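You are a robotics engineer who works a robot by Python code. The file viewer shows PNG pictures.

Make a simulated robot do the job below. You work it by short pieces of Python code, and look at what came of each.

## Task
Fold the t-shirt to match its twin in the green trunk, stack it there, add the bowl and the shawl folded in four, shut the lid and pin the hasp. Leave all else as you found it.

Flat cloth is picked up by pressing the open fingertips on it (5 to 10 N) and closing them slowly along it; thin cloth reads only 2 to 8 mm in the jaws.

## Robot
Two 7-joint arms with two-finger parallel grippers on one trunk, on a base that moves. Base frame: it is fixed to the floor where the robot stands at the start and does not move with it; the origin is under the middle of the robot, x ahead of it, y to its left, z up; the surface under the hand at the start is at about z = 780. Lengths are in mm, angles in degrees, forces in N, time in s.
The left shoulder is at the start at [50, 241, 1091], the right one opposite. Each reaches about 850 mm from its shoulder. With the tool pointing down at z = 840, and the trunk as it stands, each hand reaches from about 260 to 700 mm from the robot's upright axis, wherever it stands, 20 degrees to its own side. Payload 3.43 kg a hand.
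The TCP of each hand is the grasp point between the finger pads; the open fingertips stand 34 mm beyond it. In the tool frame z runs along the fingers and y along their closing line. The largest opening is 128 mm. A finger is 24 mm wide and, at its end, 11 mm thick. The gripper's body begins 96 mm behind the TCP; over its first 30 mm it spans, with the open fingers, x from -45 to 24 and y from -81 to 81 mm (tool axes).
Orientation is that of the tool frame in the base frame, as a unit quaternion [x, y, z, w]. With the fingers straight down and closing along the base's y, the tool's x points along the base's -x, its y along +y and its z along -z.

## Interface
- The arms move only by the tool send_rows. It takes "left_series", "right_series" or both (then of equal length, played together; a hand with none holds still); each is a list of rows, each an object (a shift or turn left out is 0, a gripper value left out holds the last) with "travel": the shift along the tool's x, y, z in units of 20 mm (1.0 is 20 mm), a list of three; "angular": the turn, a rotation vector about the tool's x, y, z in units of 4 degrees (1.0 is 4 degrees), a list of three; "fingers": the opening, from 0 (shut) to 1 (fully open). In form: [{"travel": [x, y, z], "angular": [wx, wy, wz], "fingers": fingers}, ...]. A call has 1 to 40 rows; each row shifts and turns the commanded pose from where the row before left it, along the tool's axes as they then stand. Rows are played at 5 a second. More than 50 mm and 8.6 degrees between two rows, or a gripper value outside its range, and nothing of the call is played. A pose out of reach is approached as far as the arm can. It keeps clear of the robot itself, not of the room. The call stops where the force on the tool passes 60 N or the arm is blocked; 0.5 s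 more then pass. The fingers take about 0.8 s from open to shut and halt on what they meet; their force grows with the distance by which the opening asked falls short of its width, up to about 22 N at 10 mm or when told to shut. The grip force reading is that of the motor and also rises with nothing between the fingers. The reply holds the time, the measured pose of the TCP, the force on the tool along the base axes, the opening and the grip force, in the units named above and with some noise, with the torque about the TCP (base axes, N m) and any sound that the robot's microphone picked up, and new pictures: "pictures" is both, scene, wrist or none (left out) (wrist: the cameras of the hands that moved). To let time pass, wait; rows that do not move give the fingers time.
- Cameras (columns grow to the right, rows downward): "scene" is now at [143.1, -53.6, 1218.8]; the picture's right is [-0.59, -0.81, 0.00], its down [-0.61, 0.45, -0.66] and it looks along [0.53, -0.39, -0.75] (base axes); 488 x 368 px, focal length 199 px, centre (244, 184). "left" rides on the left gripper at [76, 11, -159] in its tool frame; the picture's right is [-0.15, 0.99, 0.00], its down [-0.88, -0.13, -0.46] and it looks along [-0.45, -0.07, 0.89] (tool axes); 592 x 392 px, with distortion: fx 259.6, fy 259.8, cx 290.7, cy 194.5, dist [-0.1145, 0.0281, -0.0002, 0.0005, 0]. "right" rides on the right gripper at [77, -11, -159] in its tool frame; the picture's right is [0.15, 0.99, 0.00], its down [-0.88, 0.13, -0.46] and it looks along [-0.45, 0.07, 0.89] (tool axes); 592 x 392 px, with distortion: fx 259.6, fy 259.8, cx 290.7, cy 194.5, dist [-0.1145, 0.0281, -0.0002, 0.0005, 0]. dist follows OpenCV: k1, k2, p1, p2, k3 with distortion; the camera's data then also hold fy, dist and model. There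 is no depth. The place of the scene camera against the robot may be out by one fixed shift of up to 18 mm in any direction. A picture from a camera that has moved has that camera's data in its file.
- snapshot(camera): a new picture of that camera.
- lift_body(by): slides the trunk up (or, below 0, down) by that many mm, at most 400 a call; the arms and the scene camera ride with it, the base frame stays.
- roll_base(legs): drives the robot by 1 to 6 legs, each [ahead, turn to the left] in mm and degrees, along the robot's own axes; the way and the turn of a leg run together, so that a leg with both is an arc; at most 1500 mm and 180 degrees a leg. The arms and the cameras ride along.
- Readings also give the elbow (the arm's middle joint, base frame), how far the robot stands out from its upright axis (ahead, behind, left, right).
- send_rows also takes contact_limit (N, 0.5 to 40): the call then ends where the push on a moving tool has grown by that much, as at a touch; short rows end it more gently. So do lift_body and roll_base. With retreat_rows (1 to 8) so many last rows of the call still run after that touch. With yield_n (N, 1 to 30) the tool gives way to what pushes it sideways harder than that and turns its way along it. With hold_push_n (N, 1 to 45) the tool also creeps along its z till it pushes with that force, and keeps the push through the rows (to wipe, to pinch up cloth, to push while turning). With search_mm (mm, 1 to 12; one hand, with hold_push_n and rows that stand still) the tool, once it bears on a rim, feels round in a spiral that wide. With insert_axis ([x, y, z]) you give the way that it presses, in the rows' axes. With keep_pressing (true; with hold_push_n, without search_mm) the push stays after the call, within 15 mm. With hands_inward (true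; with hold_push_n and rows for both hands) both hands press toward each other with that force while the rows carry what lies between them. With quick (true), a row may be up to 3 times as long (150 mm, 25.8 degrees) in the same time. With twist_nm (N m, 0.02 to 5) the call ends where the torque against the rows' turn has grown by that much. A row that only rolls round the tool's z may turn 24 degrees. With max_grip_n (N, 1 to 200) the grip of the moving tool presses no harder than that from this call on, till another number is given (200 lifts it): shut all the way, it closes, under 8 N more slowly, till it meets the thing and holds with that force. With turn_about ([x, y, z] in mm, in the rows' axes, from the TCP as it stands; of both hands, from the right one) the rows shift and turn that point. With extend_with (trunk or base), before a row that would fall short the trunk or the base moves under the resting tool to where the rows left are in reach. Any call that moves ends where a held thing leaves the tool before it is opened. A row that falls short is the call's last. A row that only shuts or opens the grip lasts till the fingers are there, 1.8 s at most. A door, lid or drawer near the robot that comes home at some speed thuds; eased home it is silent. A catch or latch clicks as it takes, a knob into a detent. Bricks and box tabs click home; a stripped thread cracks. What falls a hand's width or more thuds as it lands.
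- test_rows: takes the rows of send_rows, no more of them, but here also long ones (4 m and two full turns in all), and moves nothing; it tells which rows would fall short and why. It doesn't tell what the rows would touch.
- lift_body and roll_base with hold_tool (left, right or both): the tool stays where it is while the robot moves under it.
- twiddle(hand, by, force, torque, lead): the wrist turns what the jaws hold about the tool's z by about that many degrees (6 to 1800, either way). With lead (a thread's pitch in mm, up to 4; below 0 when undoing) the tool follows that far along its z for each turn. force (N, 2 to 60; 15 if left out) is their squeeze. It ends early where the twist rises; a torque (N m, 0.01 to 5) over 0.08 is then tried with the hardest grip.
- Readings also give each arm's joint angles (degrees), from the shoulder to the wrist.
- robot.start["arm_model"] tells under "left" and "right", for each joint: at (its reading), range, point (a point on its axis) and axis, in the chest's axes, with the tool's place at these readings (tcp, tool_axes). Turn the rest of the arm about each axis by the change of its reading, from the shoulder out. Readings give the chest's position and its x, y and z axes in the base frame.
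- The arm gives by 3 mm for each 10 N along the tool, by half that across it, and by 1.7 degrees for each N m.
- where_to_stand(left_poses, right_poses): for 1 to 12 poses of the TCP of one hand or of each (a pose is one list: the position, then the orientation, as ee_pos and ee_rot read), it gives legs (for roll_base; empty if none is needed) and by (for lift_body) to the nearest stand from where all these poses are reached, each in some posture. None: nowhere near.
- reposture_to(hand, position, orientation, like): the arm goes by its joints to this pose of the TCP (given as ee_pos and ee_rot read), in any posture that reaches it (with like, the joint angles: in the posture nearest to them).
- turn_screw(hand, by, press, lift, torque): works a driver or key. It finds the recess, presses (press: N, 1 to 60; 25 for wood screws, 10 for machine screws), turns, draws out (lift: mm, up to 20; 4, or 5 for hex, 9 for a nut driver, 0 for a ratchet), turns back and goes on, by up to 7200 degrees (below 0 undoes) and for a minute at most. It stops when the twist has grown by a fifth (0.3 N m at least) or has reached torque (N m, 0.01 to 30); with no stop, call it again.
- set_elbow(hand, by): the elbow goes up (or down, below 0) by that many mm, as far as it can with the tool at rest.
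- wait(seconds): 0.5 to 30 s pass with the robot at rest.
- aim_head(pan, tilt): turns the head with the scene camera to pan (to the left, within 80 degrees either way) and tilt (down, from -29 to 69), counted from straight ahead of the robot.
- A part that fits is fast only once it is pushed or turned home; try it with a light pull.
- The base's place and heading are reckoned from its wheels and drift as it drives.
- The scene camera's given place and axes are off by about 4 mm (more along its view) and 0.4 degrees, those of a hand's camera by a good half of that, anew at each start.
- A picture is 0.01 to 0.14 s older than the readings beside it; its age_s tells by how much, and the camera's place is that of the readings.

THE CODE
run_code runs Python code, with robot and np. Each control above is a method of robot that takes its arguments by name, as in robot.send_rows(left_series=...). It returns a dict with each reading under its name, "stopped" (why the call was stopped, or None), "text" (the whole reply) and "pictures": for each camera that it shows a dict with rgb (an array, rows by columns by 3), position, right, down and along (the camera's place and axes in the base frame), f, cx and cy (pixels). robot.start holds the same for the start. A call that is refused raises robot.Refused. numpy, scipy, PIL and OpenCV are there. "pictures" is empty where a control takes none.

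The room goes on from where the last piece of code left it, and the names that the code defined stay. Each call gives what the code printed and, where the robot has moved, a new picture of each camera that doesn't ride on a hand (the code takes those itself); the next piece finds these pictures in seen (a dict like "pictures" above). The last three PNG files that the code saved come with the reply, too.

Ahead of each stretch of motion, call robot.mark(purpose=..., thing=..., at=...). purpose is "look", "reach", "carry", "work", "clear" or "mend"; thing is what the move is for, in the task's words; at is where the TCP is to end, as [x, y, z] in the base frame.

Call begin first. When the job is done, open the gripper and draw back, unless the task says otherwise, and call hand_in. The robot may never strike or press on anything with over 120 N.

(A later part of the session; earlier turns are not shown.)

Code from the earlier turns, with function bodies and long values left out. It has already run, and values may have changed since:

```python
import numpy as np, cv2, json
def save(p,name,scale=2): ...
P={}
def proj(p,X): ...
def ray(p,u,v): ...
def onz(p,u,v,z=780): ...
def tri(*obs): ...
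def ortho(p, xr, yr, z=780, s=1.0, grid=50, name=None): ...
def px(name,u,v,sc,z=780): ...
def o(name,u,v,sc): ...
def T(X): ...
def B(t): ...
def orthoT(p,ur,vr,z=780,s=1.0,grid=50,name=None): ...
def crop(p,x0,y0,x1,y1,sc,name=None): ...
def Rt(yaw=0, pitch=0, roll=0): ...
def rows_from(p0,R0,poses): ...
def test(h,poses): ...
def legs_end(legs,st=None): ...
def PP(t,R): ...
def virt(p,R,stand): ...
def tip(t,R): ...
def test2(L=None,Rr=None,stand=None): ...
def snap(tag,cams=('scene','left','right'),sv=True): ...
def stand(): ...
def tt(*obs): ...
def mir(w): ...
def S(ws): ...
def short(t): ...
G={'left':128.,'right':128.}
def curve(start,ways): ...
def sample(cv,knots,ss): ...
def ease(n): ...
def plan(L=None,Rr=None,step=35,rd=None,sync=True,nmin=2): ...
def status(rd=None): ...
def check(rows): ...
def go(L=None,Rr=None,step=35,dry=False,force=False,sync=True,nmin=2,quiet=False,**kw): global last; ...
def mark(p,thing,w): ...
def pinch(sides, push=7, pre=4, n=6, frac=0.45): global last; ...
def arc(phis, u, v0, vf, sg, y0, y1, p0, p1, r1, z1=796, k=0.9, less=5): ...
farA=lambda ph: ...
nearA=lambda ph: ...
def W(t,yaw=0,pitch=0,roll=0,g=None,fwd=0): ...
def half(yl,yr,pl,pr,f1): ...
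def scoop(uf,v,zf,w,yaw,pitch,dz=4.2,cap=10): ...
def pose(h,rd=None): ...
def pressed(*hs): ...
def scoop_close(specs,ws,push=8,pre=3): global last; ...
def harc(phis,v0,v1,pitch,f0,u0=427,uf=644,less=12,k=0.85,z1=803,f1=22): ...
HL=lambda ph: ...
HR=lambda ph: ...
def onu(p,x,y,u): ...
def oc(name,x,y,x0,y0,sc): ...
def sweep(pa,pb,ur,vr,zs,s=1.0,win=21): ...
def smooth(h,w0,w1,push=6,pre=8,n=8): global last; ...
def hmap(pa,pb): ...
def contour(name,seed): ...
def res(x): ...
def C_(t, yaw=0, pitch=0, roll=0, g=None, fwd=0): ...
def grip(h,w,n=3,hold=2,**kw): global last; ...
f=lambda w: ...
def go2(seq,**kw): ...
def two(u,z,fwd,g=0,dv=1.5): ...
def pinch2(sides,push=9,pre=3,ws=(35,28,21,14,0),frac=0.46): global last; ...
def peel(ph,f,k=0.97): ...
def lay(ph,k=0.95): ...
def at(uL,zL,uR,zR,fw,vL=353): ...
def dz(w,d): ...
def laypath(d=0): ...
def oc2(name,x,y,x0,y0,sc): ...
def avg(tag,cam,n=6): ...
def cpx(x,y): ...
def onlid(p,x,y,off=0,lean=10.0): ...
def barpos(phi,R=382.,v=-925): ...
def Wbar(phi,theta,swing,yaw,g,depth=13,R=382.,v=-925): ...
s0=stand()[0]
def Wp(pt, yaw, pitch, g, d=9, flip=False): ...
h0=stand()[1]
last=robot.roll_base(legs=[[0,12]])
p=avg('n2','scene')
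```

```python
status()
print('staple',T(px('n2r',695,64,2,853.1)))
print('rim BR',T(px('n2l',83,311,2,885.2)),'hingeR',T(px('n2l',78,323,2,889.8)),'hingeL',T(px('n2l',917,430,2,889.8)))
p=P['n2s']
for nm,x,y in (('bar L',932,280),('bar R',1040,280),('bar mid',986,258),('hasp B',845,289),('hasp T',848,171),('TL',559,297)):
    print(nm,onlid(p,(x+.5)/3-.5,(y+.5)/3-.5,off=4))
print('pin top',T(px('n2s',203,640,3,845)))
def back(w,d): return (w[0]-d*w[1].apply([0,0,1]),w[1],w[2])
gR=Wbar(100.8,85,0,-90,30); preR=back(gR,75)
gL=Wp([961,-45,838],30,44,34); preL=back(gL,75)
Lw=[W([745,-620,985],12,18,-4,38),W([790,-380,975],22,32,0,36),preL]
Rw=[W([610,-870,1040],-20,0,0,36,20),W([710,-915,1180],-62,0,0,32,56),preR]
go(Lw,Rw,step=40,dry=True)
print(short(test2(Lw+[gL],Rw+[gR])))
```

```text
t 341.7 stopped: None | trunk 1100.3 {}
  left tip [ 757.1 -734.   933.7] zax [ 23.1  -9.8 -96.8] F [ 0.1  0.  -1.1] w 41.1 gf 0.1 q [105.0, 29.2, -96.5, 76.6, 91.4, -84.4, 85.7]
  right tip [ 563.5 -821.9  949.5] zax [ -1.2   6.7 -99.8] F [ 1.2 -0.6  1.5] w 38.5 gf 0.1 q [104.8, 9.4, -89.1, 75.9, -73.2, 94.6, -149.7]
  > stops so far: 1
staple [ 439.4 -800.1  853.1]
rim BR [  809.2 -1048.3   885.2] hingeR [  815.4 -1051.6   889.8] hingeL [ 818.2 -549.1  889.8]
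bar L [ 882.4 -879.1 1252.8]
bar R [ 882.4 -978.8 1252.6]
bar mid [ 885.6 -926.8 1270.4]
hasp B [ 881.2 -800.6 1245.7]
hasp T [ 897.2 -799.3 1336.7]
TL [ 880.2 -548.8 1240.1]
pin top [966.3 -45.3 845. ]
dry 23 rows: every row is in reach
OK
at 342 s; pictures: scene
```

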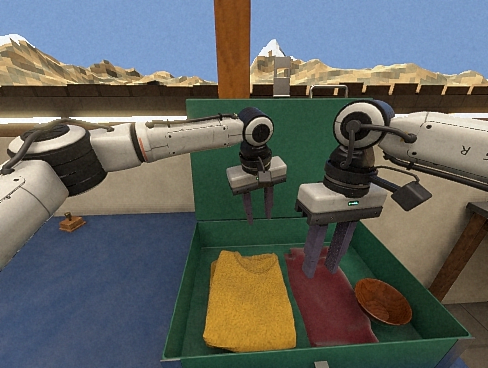

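```python
mark('reach','lid',gR)
go(Lw,Rw,step=40)
print(T(last['left_elbow']),T(last['right_elbow']))
for c in ('scene','left','right'):
    p=avg('n3',c,4); save(p,f'n3{c[0]}.png',3 if c=='scene' else 2)
```

```text
t 346.9 stopped: None | trunk 1101.8 {}
  left tip [921.7 -67.4 886.3] zax [ 60.3  34.5 -71.9] F [-0.5 -0.   1. ] w 35.1 gf 0.2 q [103.0, 84.7, -109.5, 60.6, 66.1, -48.8, 42.7]
  right tip [ 823.3 -923.7 1268.7] zax [99.6  0.7 -9. ] F [2.3 0.4 2.2] w 29.2 gf 0.0 q [106.7, 17.4, -79.9, 71.5, -134.0, 39.4, -39.0]
  > left joints allow a turn about the tool's z of: [210.0, -130.0]
  > right joints allow a turn about the tool's z of: [250.0, -220.0]
  > stops so far: 1
[ 459.8 -174.6 1106. ] [  304.1 -1057.3  1192. ]
at 347 s; pictures: scene, n3s.png, n3l.png, n3r.png
```

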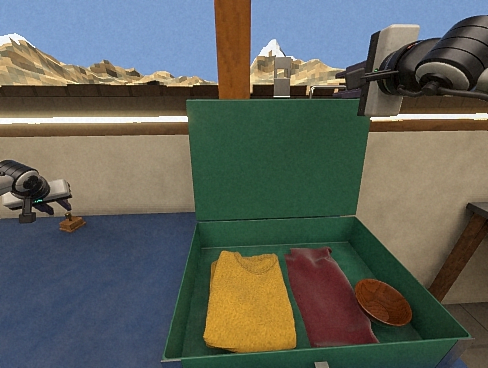

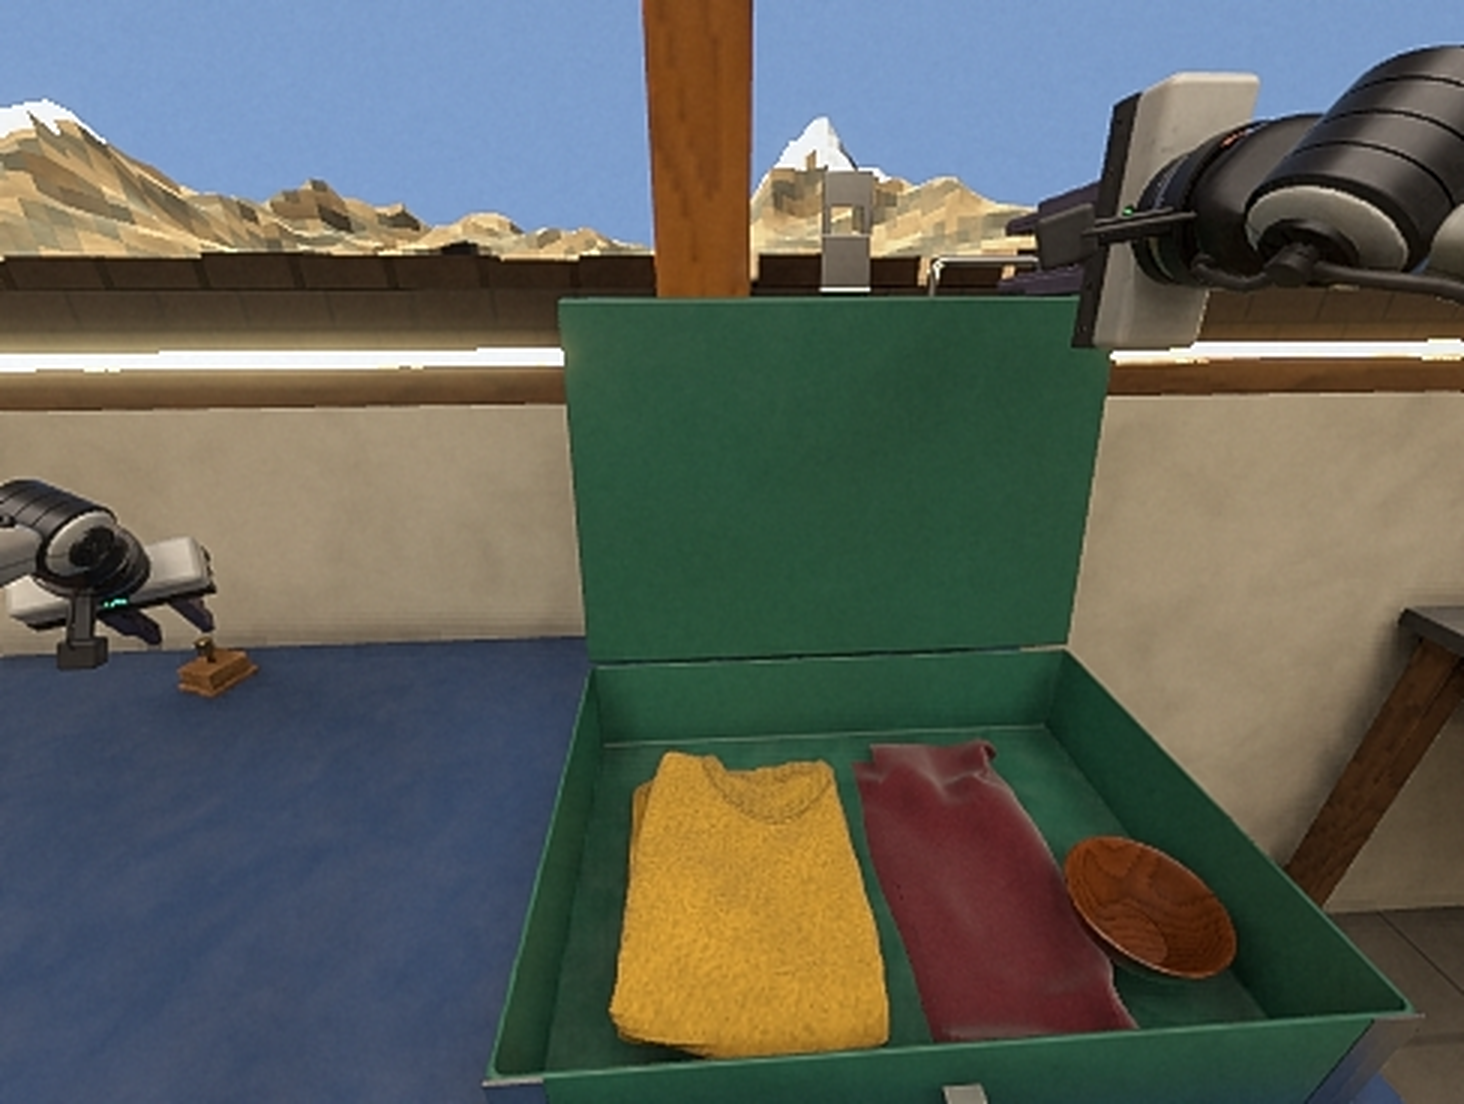

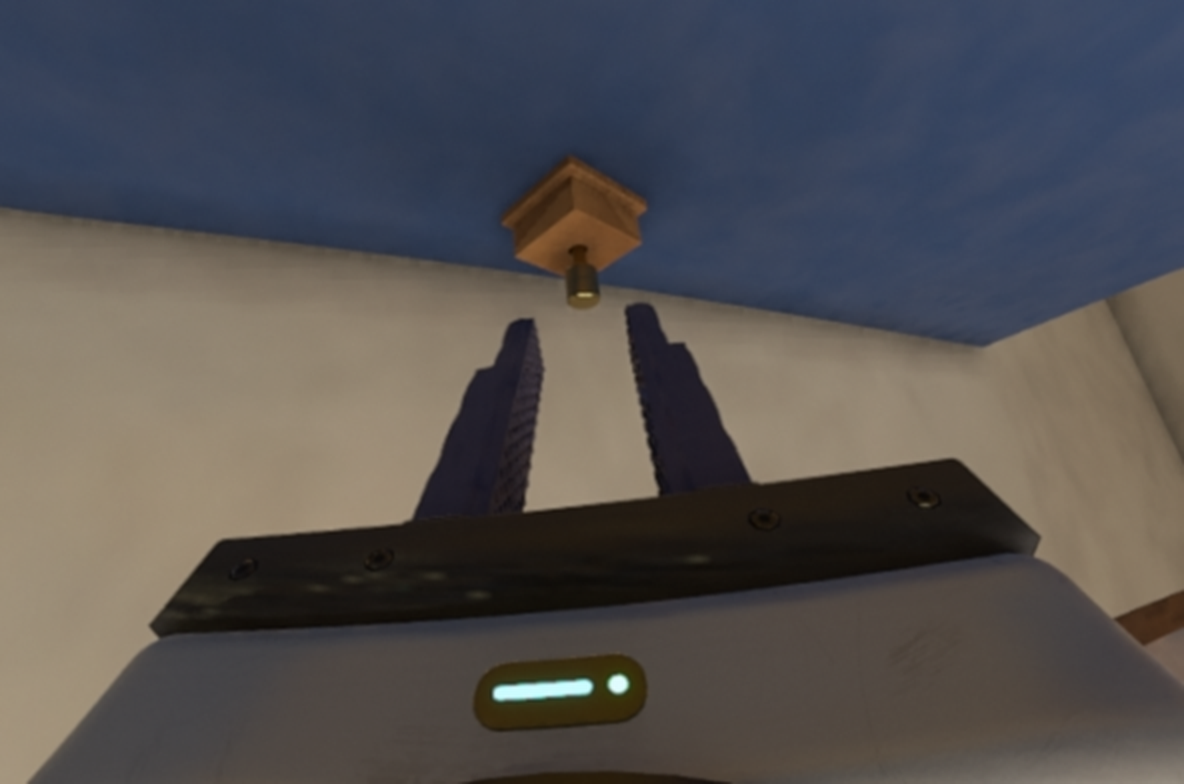

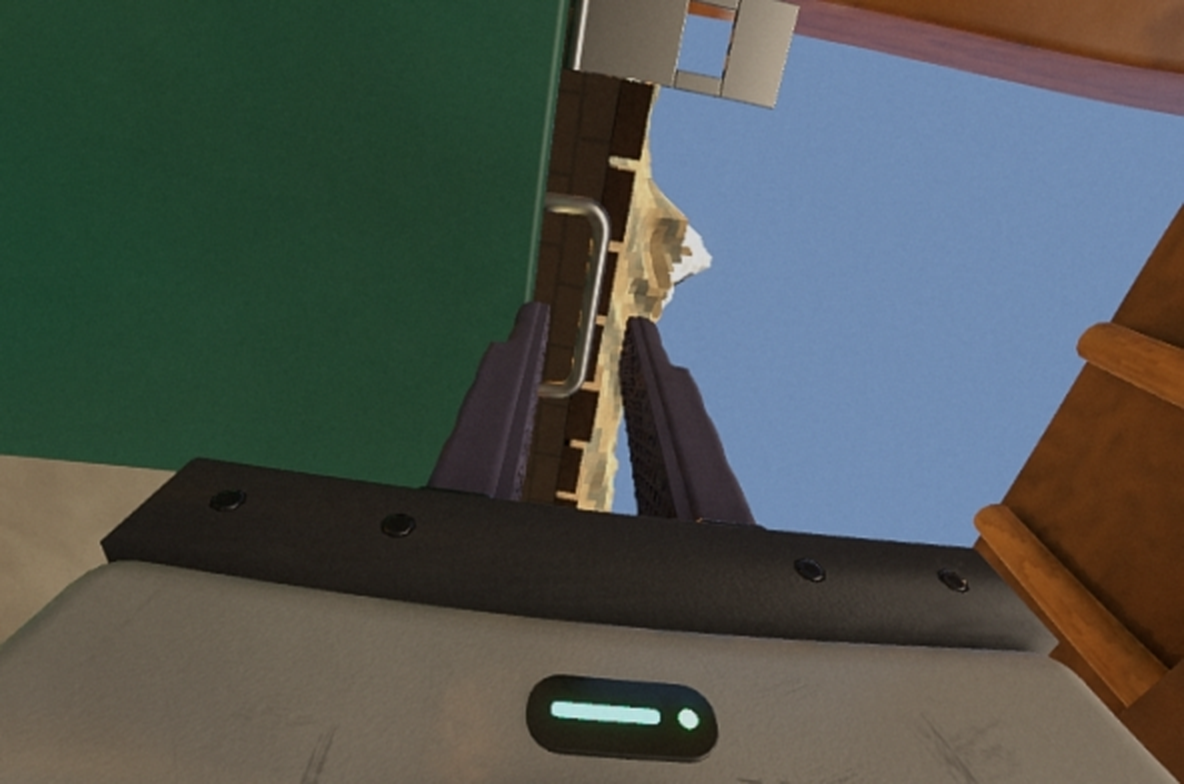

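```python
crop(P['n3r'],250,85,330,210,8,'n3rc.png')
crop(P['n3r'],265,0,410,65,8,'n3rc2.png')
crop(P['n3l'],245,70,335,165,11,'n3lc.png')
print(T(P['n3r']['position']),T(P['n3l']['position']))
```

```text
[ 629.1 -848.3 1275.4] [ 752.  -150.7  971.8]
at 347 s; pictures: n3rc.png, n3rc2.png, n3lc.png
```

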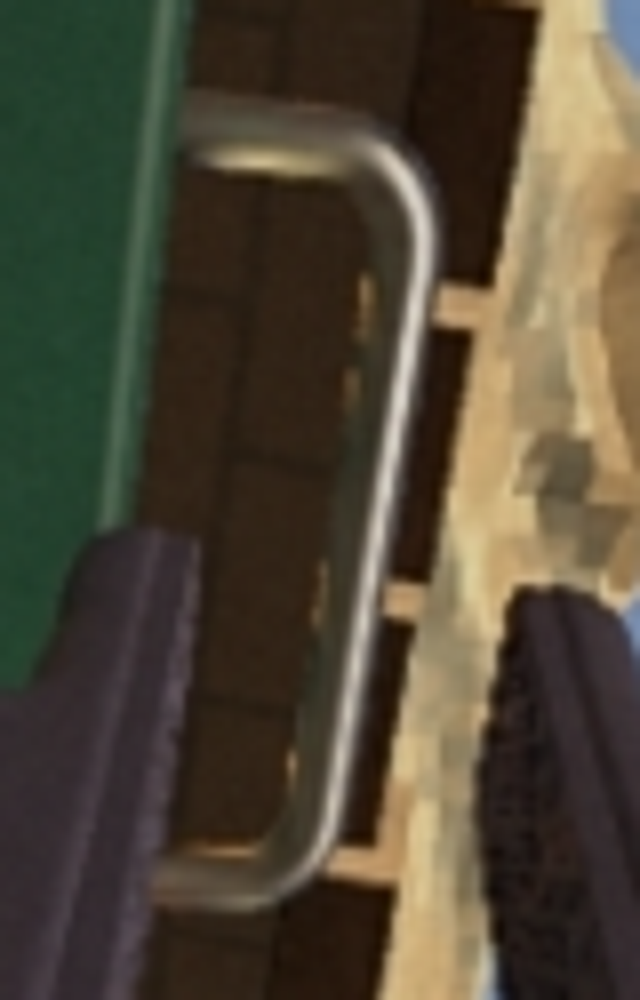

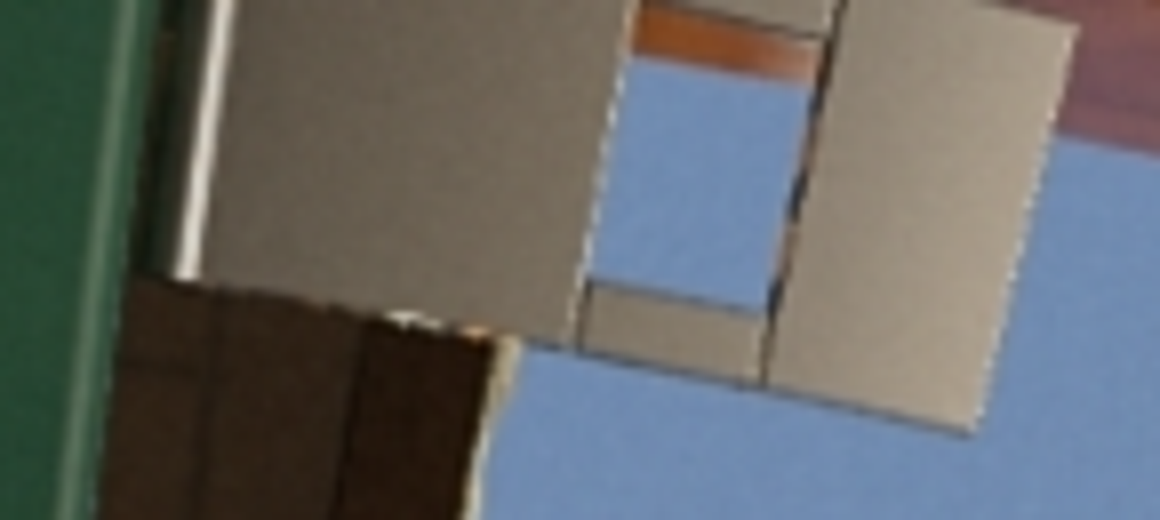

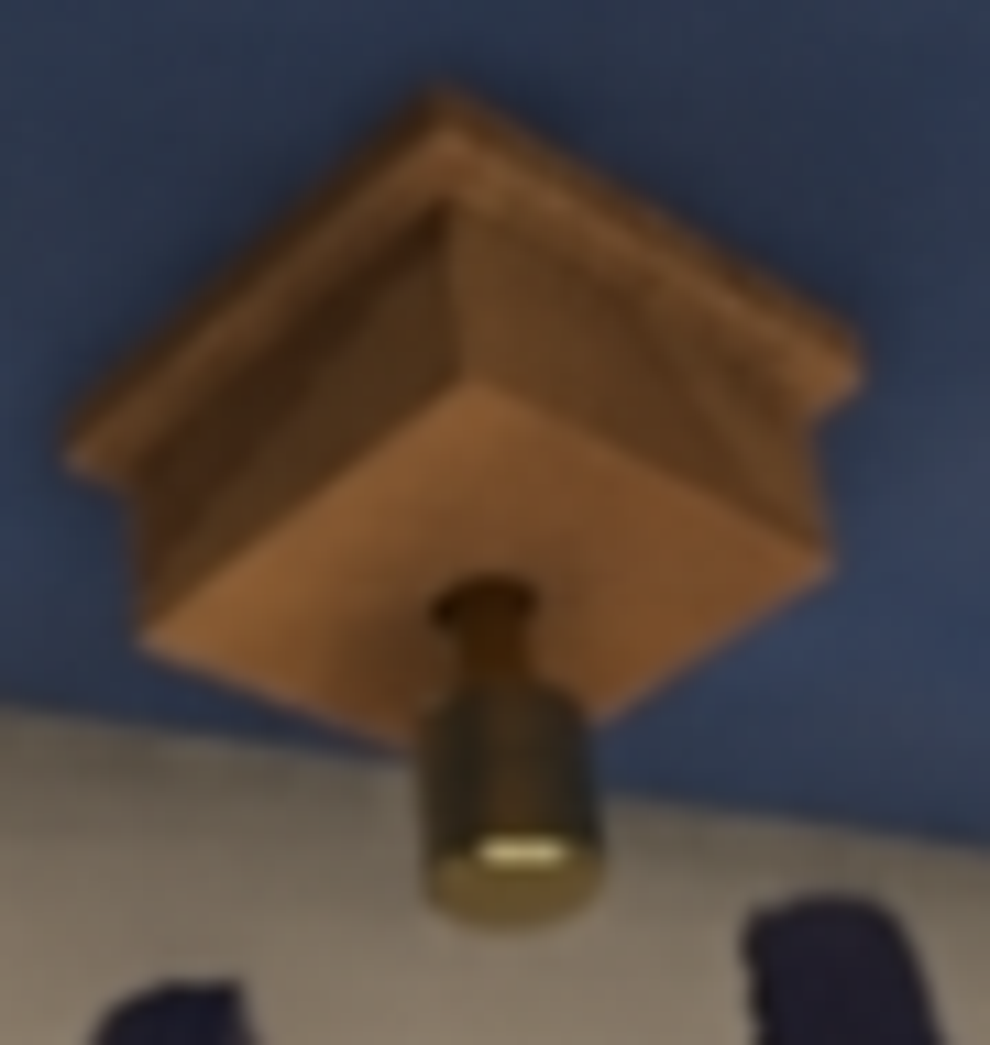

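```python
r1=lambda x,y: oc2('n3r',x,y,250,85,8)
r2=lambda x,y: oc2('n3r',x,y,265,0,8)
l1=lambda x,y: oc2('n3l',x,y,245,70,11)
s3=lambda x,y: o('n3s',x,y,3)
for u in (875,882,890):
    print('u',u,'legL',onu(*r1(260,135),u),'legR',onu(*r1(215,880),u),'bar',onu(*r1(362,510),u),'bar in/out',onu(*r1(327,510),u)[2],onu(*r1(398,510),u)[2],'lid edge',onu(*r1(128,510),u),onu(*r1(105,510),u)[2])
print('legL',tt(r1(260,135),s3(933,280)))
print('hasp TR',tt(r2(975,436),s3(872,171)),'hasp TL',tt(r2(1078,25),s3(825,171)))
print('hasp knuckle R',tt(r2(165,278),s3(870,291)))
print('win R lo',tt(r2(577,352),s3(870,236)),'win R hi',tt(r2(763,385),s3(871,204)))
# pin: holder's base corners on the table give its middle
cs=[T(onz(*l1(x,y),781)) for x,y in ((437,85),(60,428),(860,335))]
print('base corners',cs,'middle',(cs[1]+cs[2])/2)
for z in (806,809,812,815): print(z,'hole',T(onz(*l1(485,605),z)),'top mid',(T(onz(*l1(138,640),z))+T(onz(*l1(835,565),z)))/2)
for z in (838,842,846,850): print(z,'head top',T(onz(*l1(514,882),z)),'dia',np.linalg.norm(onz(*l1(424,890),z)-onz(*l1(604,874),z)).round(1))
print('pin top tri',tt(l1(514,882),o('m5r',1172,699,2),o('m1r',1103,692,2)))
```

```text
u 875 legL [ 875.  -878.9 1249.1] legR [ 875.  -974.1 1255.9] bar [ 875.  -920.7 1267.5] bar in/out 1263.2 1271.8 lid edge [ 875.  -925.7 1238.9] 1236.1
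u 882 legL [ 882.  -879.8 1248.4] legR [ 882.  -977.6 1255.4] bar [ 882.  -922.8 1267.2] bar in/out 1262.9 1271.7 lid edge [ 882.  -927.9 1237.9] 1235.0
u 890 legL [ 890.  -880.8 1247.5] legR [ 890.  -981.7 1254.7] bar [ 890.  -925.1 1267. ] bar in/out 1262.5 1271.6 lid edge [ 890.  -930.4 1236.7] 1233.7
legL (array([ 877.2, -878.2, 1251.7]), array([2.9, 2.9]))
hasp TR (array([ 909.1, -822.1, 1339.2]), array([0.4, 0.4])) hasp TL (array([ 901.9, -779.5, 1337.9]), array([0.6, 0.6]))
hasp knuckle R (array([ 880.9, -822.7, 1244.4]), array([1.1, 1.1]))
win R lo (array([ 896.4, -822.1, 1289.4]), array([0.1, 0.1])) win R hi (array([ 902. , -821.7, 1313. ]), array([1.4, 1.4]))
base corners [array([927.7, -59.5, 781. ]), array([983.2, -78.8, 781. ]), array([946.5,  -4.8, 781. ])] middle [964.85 -41.8  781.  ]
806 hole [968.4 -40.1 806. ] top mid [967.7 -40.2 806. ]
809 hole [964.5 -42.1 809. ] top mid [963.85 -42.2  809.  ]
812 hole [960.5 -44.1 812. ] top mid [959.95 -44.2  812.  ]
815 hole [956.6 -46.1 815. ] top mid [956.   -46.25 815.  ]
838 head top [968.  -40.7 838. ] dia 17.3
842 head top [961.5 -44.  842. ] dia 16.8
846 head top [955.1 -47.3 846. ] dia 16.3
850 head top [948.6 -50.6 850. ] dia 15.8
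pin top tri (array([958.2, -46.4, 849. ]), array([4.2, 1.1, 3.1]))
at 347 s; pictures: none, as the robot has not moved
```

```python
HC=np.array([816.,886.]); RB=387.4; VB=-927.
def arcpose(phi,g=0,R=None,depth=14):
    R=RB if R is None else R
    th=np.interp(phi,[0,20,45,75,100.4],[48,58,70,81,85]); sw=np.interp(phi,[0,20,45,75,100.4],[28,25,16,5,0])
    return Wbar(phi,th,sw,-90,g,depth,R,VB)
print(barpos(100.4,RB,VB))
print(short(test2(None,[arcpose(ph) for ph in (100.4,90,80,70,60,50,40,30,20,10,0,-1)])))
gR=arcpose(100.4,22)
mark('reach','lid',gR)
go(None,[back(gR,35),gR],step=14)
p=avg('n4','right',3); save(p,'n4r.png',2); crop(p,230,80,370,230,7,'n4rc.png')
```

```text
[ 885.93311687 -927.         1267.03558779]
OK
t 349.0 stopped: None | trunk 1101.8 {}
  left tip [921.7 -67.5 886. ] zax [ 60.4  34.3 -72. ] F [-0.5  0.2 -0.4] w 35.1 gf 0.1 q [102.9, 84.7, -109.5, 60.7, 66.0, -48.7, 42.8]
  right tip [ 899.5 -927.9 1265.8] zax [99.6 -0.2 -8.5] F [ 2.3 -1.6  2.6] w 22.6 gf 0.0 q [106.2, 0.7, -80.4, 39.2, -120.3, 27.8, -58.6]
  > right joints allow a turn about the tool's z of: [260.0, -120.0]
  > stops so far: 1
at 349 s; pictures: scene, n4r.png, n4rc.png
```

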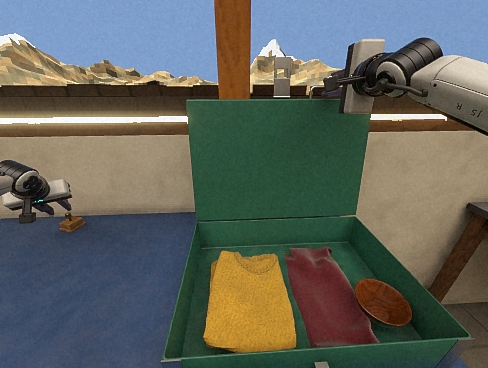

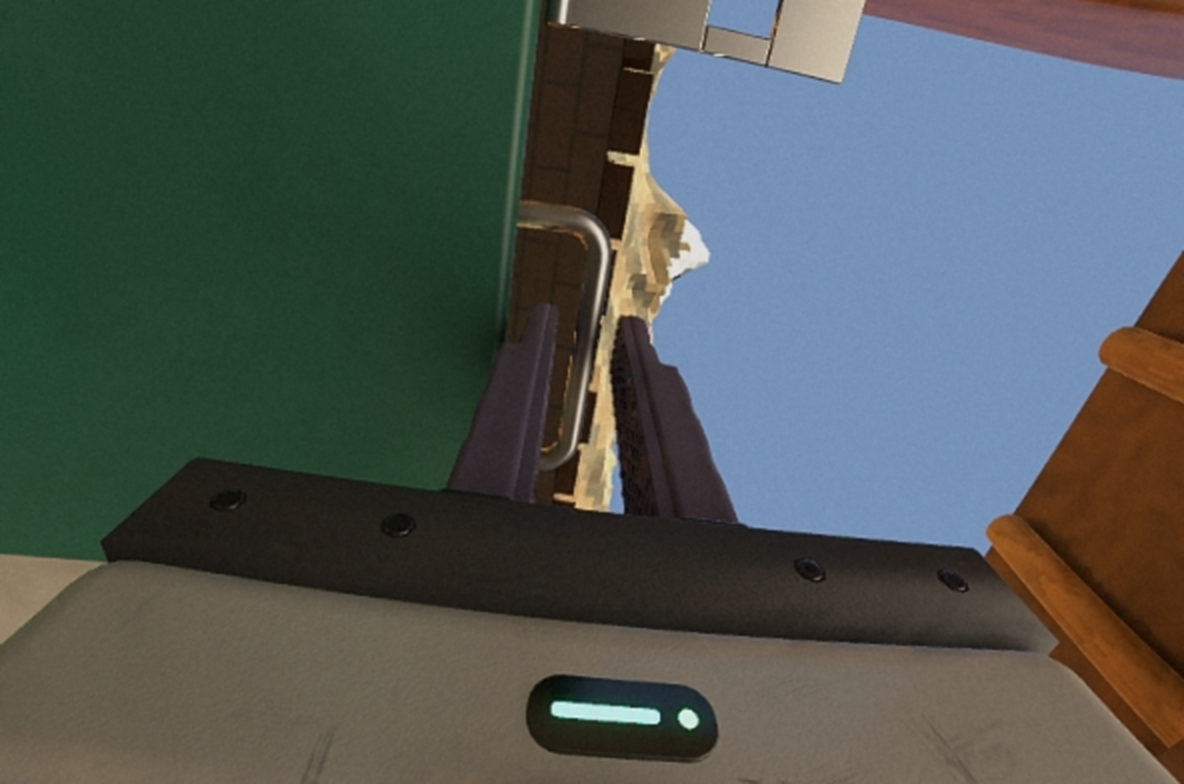

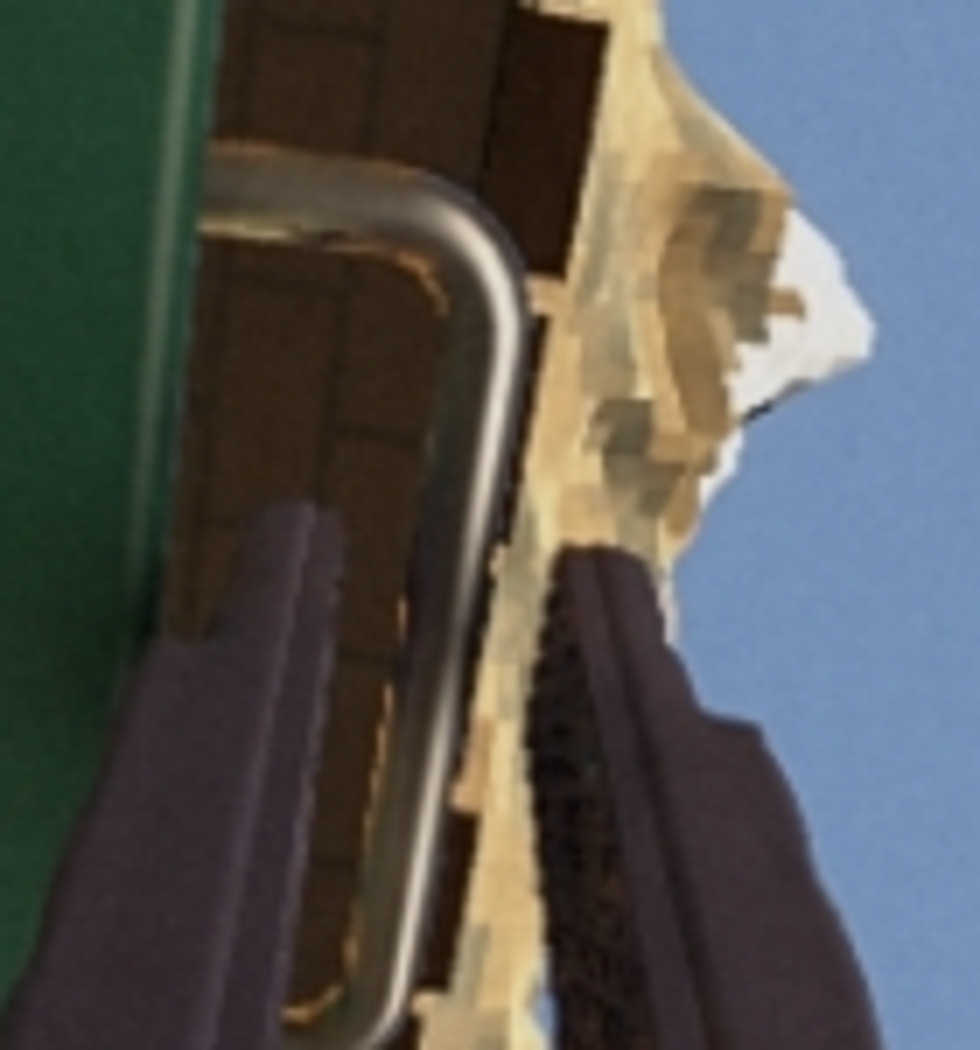

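```python
r4=lambda x,y: oc2('n4r',x,y,230,80,7)
print('hasp TR',tt(r2(975,436),o('n4r',839,83,2)),'win hi',tt(r2(763,385),o('n4r',767,66,2)),'win lo',tt(r2(577,352),o('n4r',703,50,2)))
print('legL root',tt(r1(180,130),r4(205,188)))
for u in (880,886,892): print(u,'legL',onu(*r4(300,195),u),'legR',onu(*o('n4r',548,461,2),u),'bar',onu(*r4(455,560),u),'edge',onu(*r4(165,560),u))
```

```text
hasp TR (array([ 910.4, -821.5, 1339. ]), array([0.4, 0.4])) win hi (array([ 907.1, -821. , 1312.3]), array([0., 0.])) win lo (array([ 891.7, -822.4, 1288.8]), array([0.3, 0.3]))
legL root (array([ 883. , -880.4, 1238.4]), array([0.5, 0.5]))
880 legL [ 880.  -878.8 1247.7] legR [ 880.  -974.7 1260.1] bar [ 880.  -912.  1267.6] edge [ 880.  -917.2 1238.2]
886 legL [ 886.  -879.8 1246.9] legR [ 886.  -978.9 1259.7] bar [ 886.  -914.1 1267.5] edge [ 886.  -919.4 1237.1]
892 legL [ 892.  -880.8 1246.1] legR [ 892.  -983.2 1259.3] bar [ 892.  -916.2 1267.4] edge [ 892.  -921.7 1235.9]
at 349 s; pictures: none, as the robot has not moved
```

```python
mark('work','lid',arcpose(0.5))
last=robot.send_rows(right_series=[{'travel':[0,0,0],'fingers':0}]); G['right']=0.; status()
F0=T(last['right_force'])
def rep(phi):
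    F=T(last['right_force'])-F0; r=np.array([-np.cos(np.radians(phi)),0,np.sin(np.radians(phi))]); t=np.array([np.sin(np.radians(phi)),0,np.cos(np.radians(phi))])
    print('phi',phi,'radial',round(F@r,1),'tangential(opening)',round(F@t,1),'v',round(F[1],1),'elbow',T(last['right_elbow']))
if last['right_width']>4:
    go(None,[arcpose(ph) for ph in (95,90,85,80,75)],step=22)
    rep(75)
    snap('n5',('scene','right'),True)
```

```text
t 350.3 stopped: None | trunk 1101.7 {}
  left tip [921.7 -67.3 885.8] zax [ 60.4  34.3 -72. ] F [-0.5  0.3 -0.4] w 35.1 gf 0.0 q [103.0, 84.7, -109.5, 60.7, 66.0, -48.7, 42.8]
  right tip [ 899.4 -928.  1264.8] zax [99.6 -1.1 -9.1] F [0.8 2.6 2.4] w 8.9 gf 22.0 q [106.4, 0.6, -80.5, 39.3, -121.1, 28.4, -57.1]
  > right joints allow a turn about the tool's z of: [260.0, -120.0]
  > stops so far: 1
t 352.6 stopped: None | trunk 1099.6 {}
  left tip [921.5 -67.3 885.9] zax [ 60.4  34.3 -72. ] F [ 0.8  0.6 -0.7] w 35.1 gf 0.0 q [103.2, 84.8, -109.4, 60.7, 66.0, -49.0, 42.6]
  right tip [ 729.8 -927.  1260.3] zax [ 98.5   9.6 -14.5] F [ 2.2 -0.5  4.2] w 8.9 gf 22.0 q [108.8, 33.9, -78.4, 94.2, -124.8, 44.1, -39.6]
  > right joints allow a turn about the tool's z of: [270.0, -210.0]
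  > stops so far: 1
phi 75 radial 1.4 tangential(opening) 1.8 v -3.1 elbow [  236.9 -1117.2  1190. ]
at 353 s; pictures: scene, n5s.png, n5r.png
```

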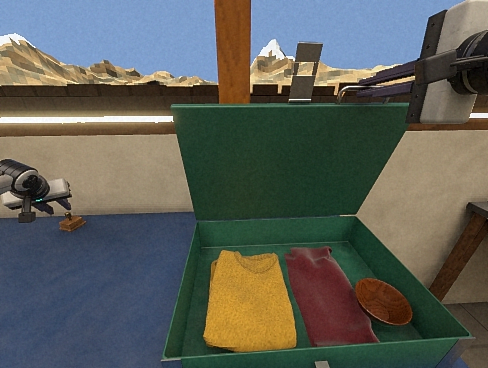

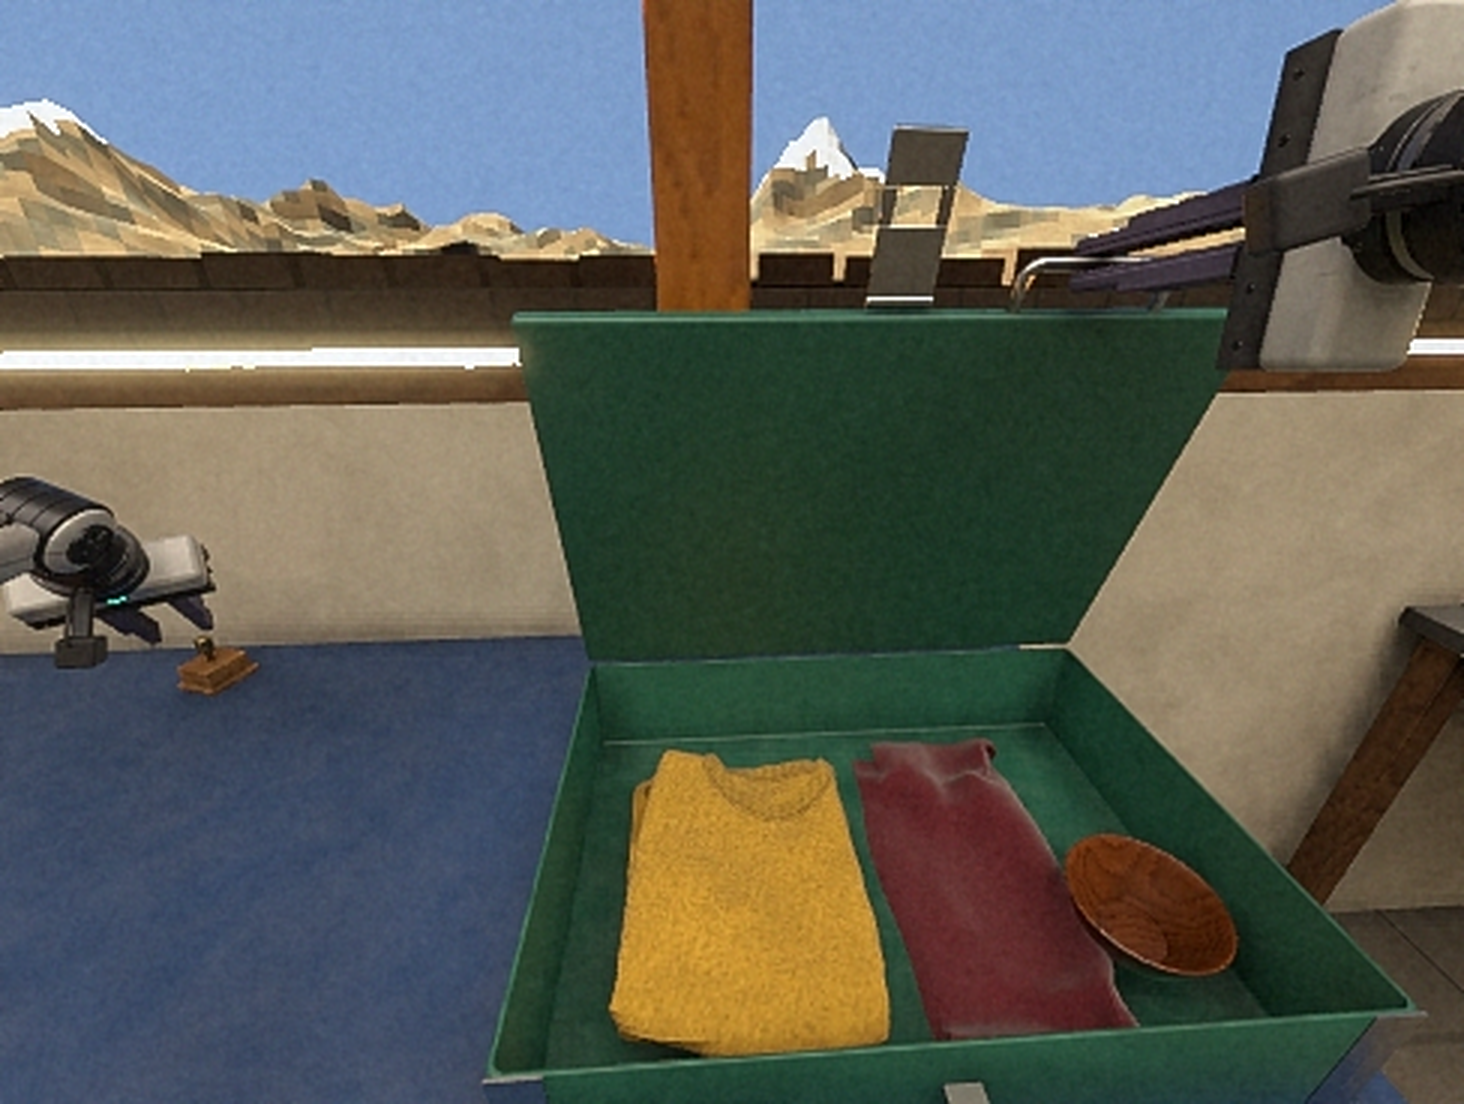

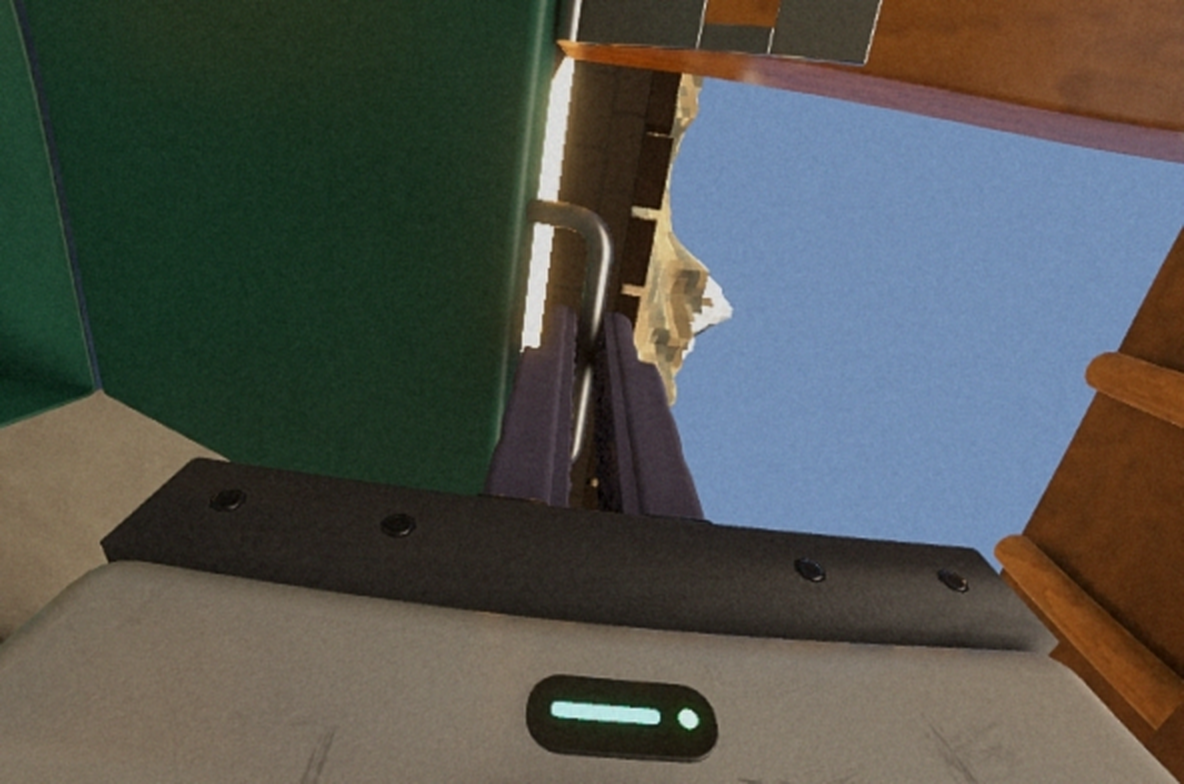

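```python
go(None,[arcpose(ph) for ph in (68,61,54,47,40,33)],step=28)
rep(33)
snap('n6',('scene','right'),True)
```

```text
t 355.3 stopped: None | trunk 1100.4 {}
  left tip [921.3 -67.5 886.6] zax [ 60.4  34.6 -71.8] F [-0.1  1.5 -1.3] w 35.1 gf 0.1 q [103.1, 84.8, -109.4, 60.7, 66.0, -48.9, 42.7]
  right tip [ 500.1 -924.8 1090.7] zax [ 84.5  34.  -41.3] F [-1.7 -3.5  1.7] w 8.9 gf 22.3 q [100.0, 76.4, -76.1, 135.7, -91.3, 41.5, -59.2]
  > right joints allow a turn about the tool's z of: [230.0, -110.0]
  > stops so far: 1
phi 33 radial 1.7 tangential(opening) -1.9 v -6.1 elbow [   28.8 -1173.4  1121. ]
at 355 s; pictures: scene, n6s.png, n6r.png
```

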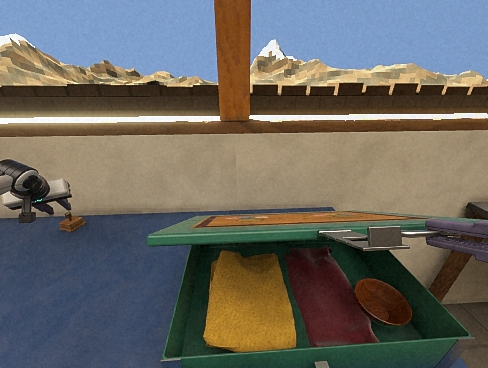

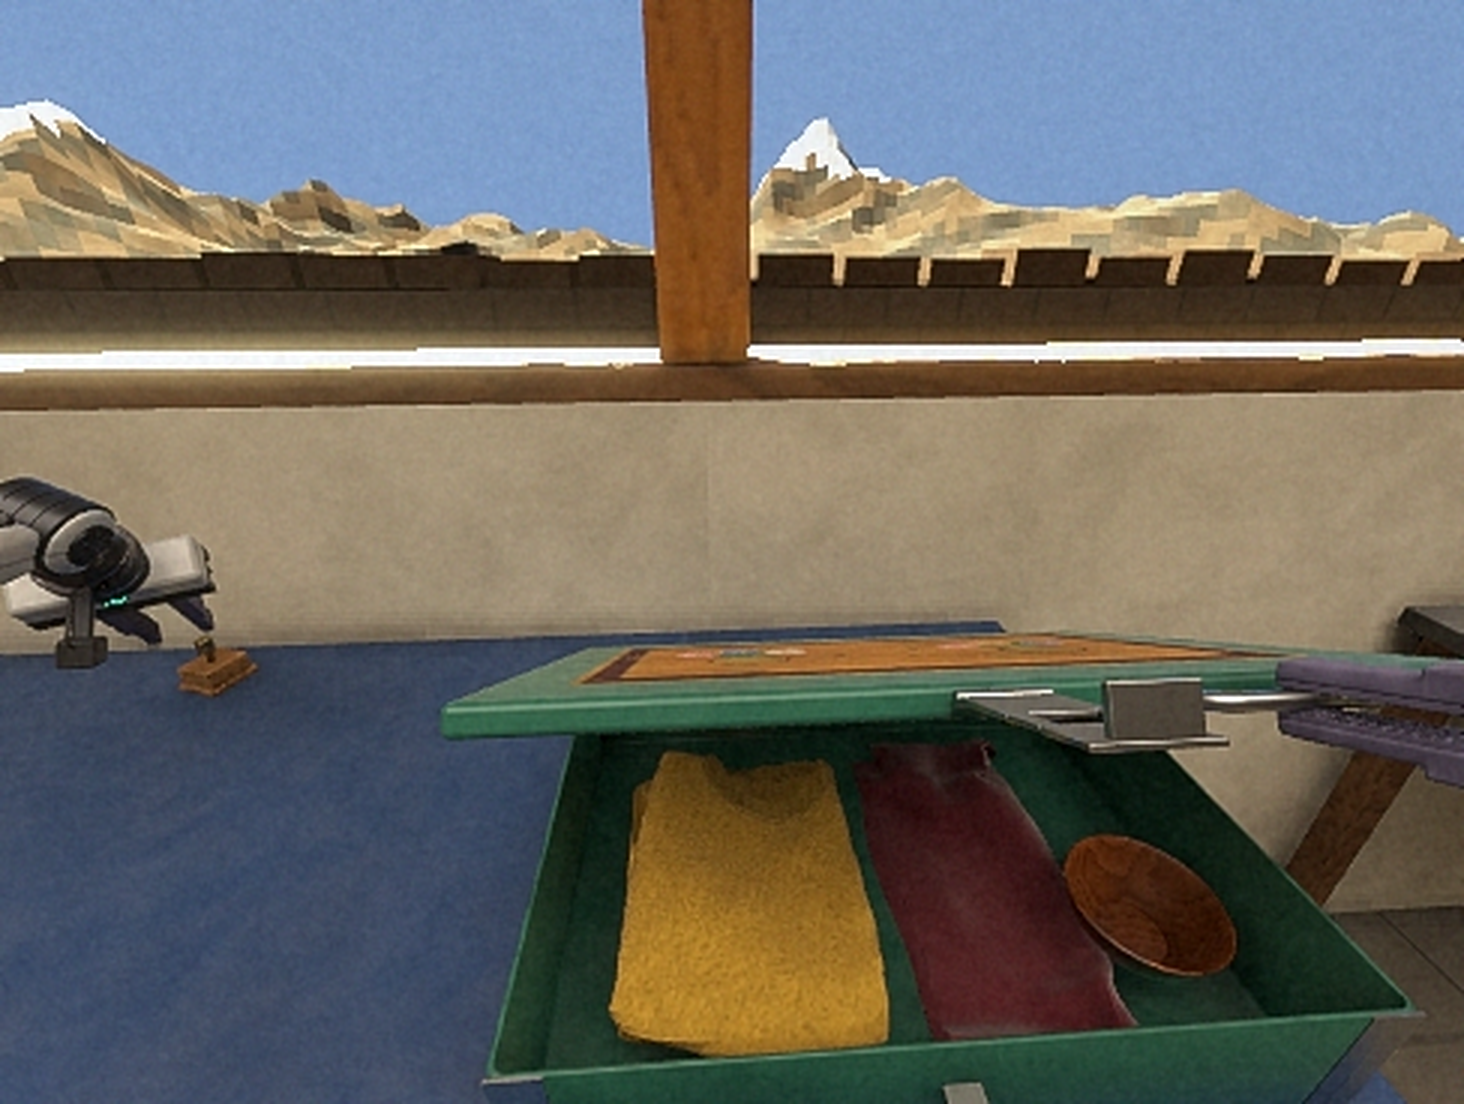

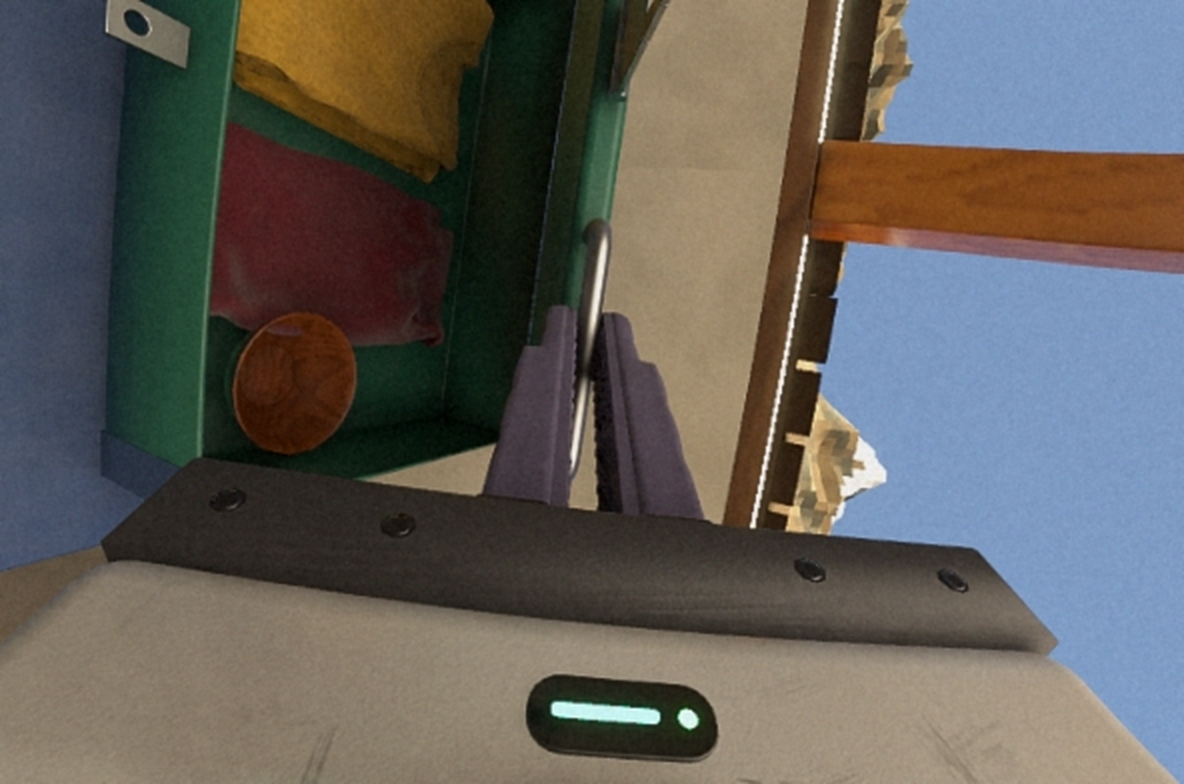

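```python
ok=go(None,[arcpose(ph) for ph in (26,19,12,7,3.5)],step=24)
rep(3.5)
F=T(last['right_force'])-F0
if ok and abs(F[0])<12:
    go(None,[arcpose(ph) for ph in (2.2,1.2,0.4)],step=2.5,contact_limit=7)
    rep(0)
snap('n7',('scene','right'),True)
```

```text
t 357.8 stopped: None | trunk 1100.4 {}
  left tip [921.8 -67.6 886. ] zax [ 60.4  34.3 -72. ] F [-1.   1.2 -1.1] w 35.1 gf 0.0 q [103.1, 84.8, -109.4, 60.7, 66.0, -48.9, 42.7]
  right tip [ 442.  -923.4  900.8] zax [ 67.6  45.6 -57.8] F [ 3.8 -3.8 -1.1] w 8.9 gf 22.3 q [77.9, 85.2, -87.9, 137.2, -86.4, 30.0, -83.7]
  > right joints allow a turn about the tool's z of: [250.0, -80.0]
  > stops so far: 1
phi 3.5 radial -3.2 tangential(opening) -3.3 v -6.4 elbow [  -16.1 -1163.3  1092. ]
t 359.4 stopped: stopped in row 5 (right hand): the force on the tool changed by as much as was asked; the commanded pose now lies on the row's line, as far along as the tool got | trunk 1100.4 {}
  left tip [921.9 -67.6 885.7] zax [ 60.4  34.3 -72. ] F [-1.2  0.6 -1. ] w 35.1 gf 0.0 q [103.1, 84.8, -109.4, 60.7, 66.0, -48.9, 42.7]
  right tip [ 441.9 -923.4  896.4] zax [ 67.7  45.5 -57.8] F [ 7.2 -1.  -3.7] w 8.9 gf 21.4 q [77.1, 85.2, -88.2, 137.2, -87.4, 29.3, -83.3]
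  > right joints allow a turn about the tool's z of: [250.0, -90.0]
  > stops so far: 1
  > stopped in row 5 (right hand): the force on the tool changed by as much as was asked; the commanded pose now lies on the row's line, as far along as the tool got
phi 0 radial -6.4 tangential(opening) -6.1 v -3.6 elbow [  -16.1 -1163.3  1091. ]
at 359 s; pictures: scene, n7s.png, n7r.png
```

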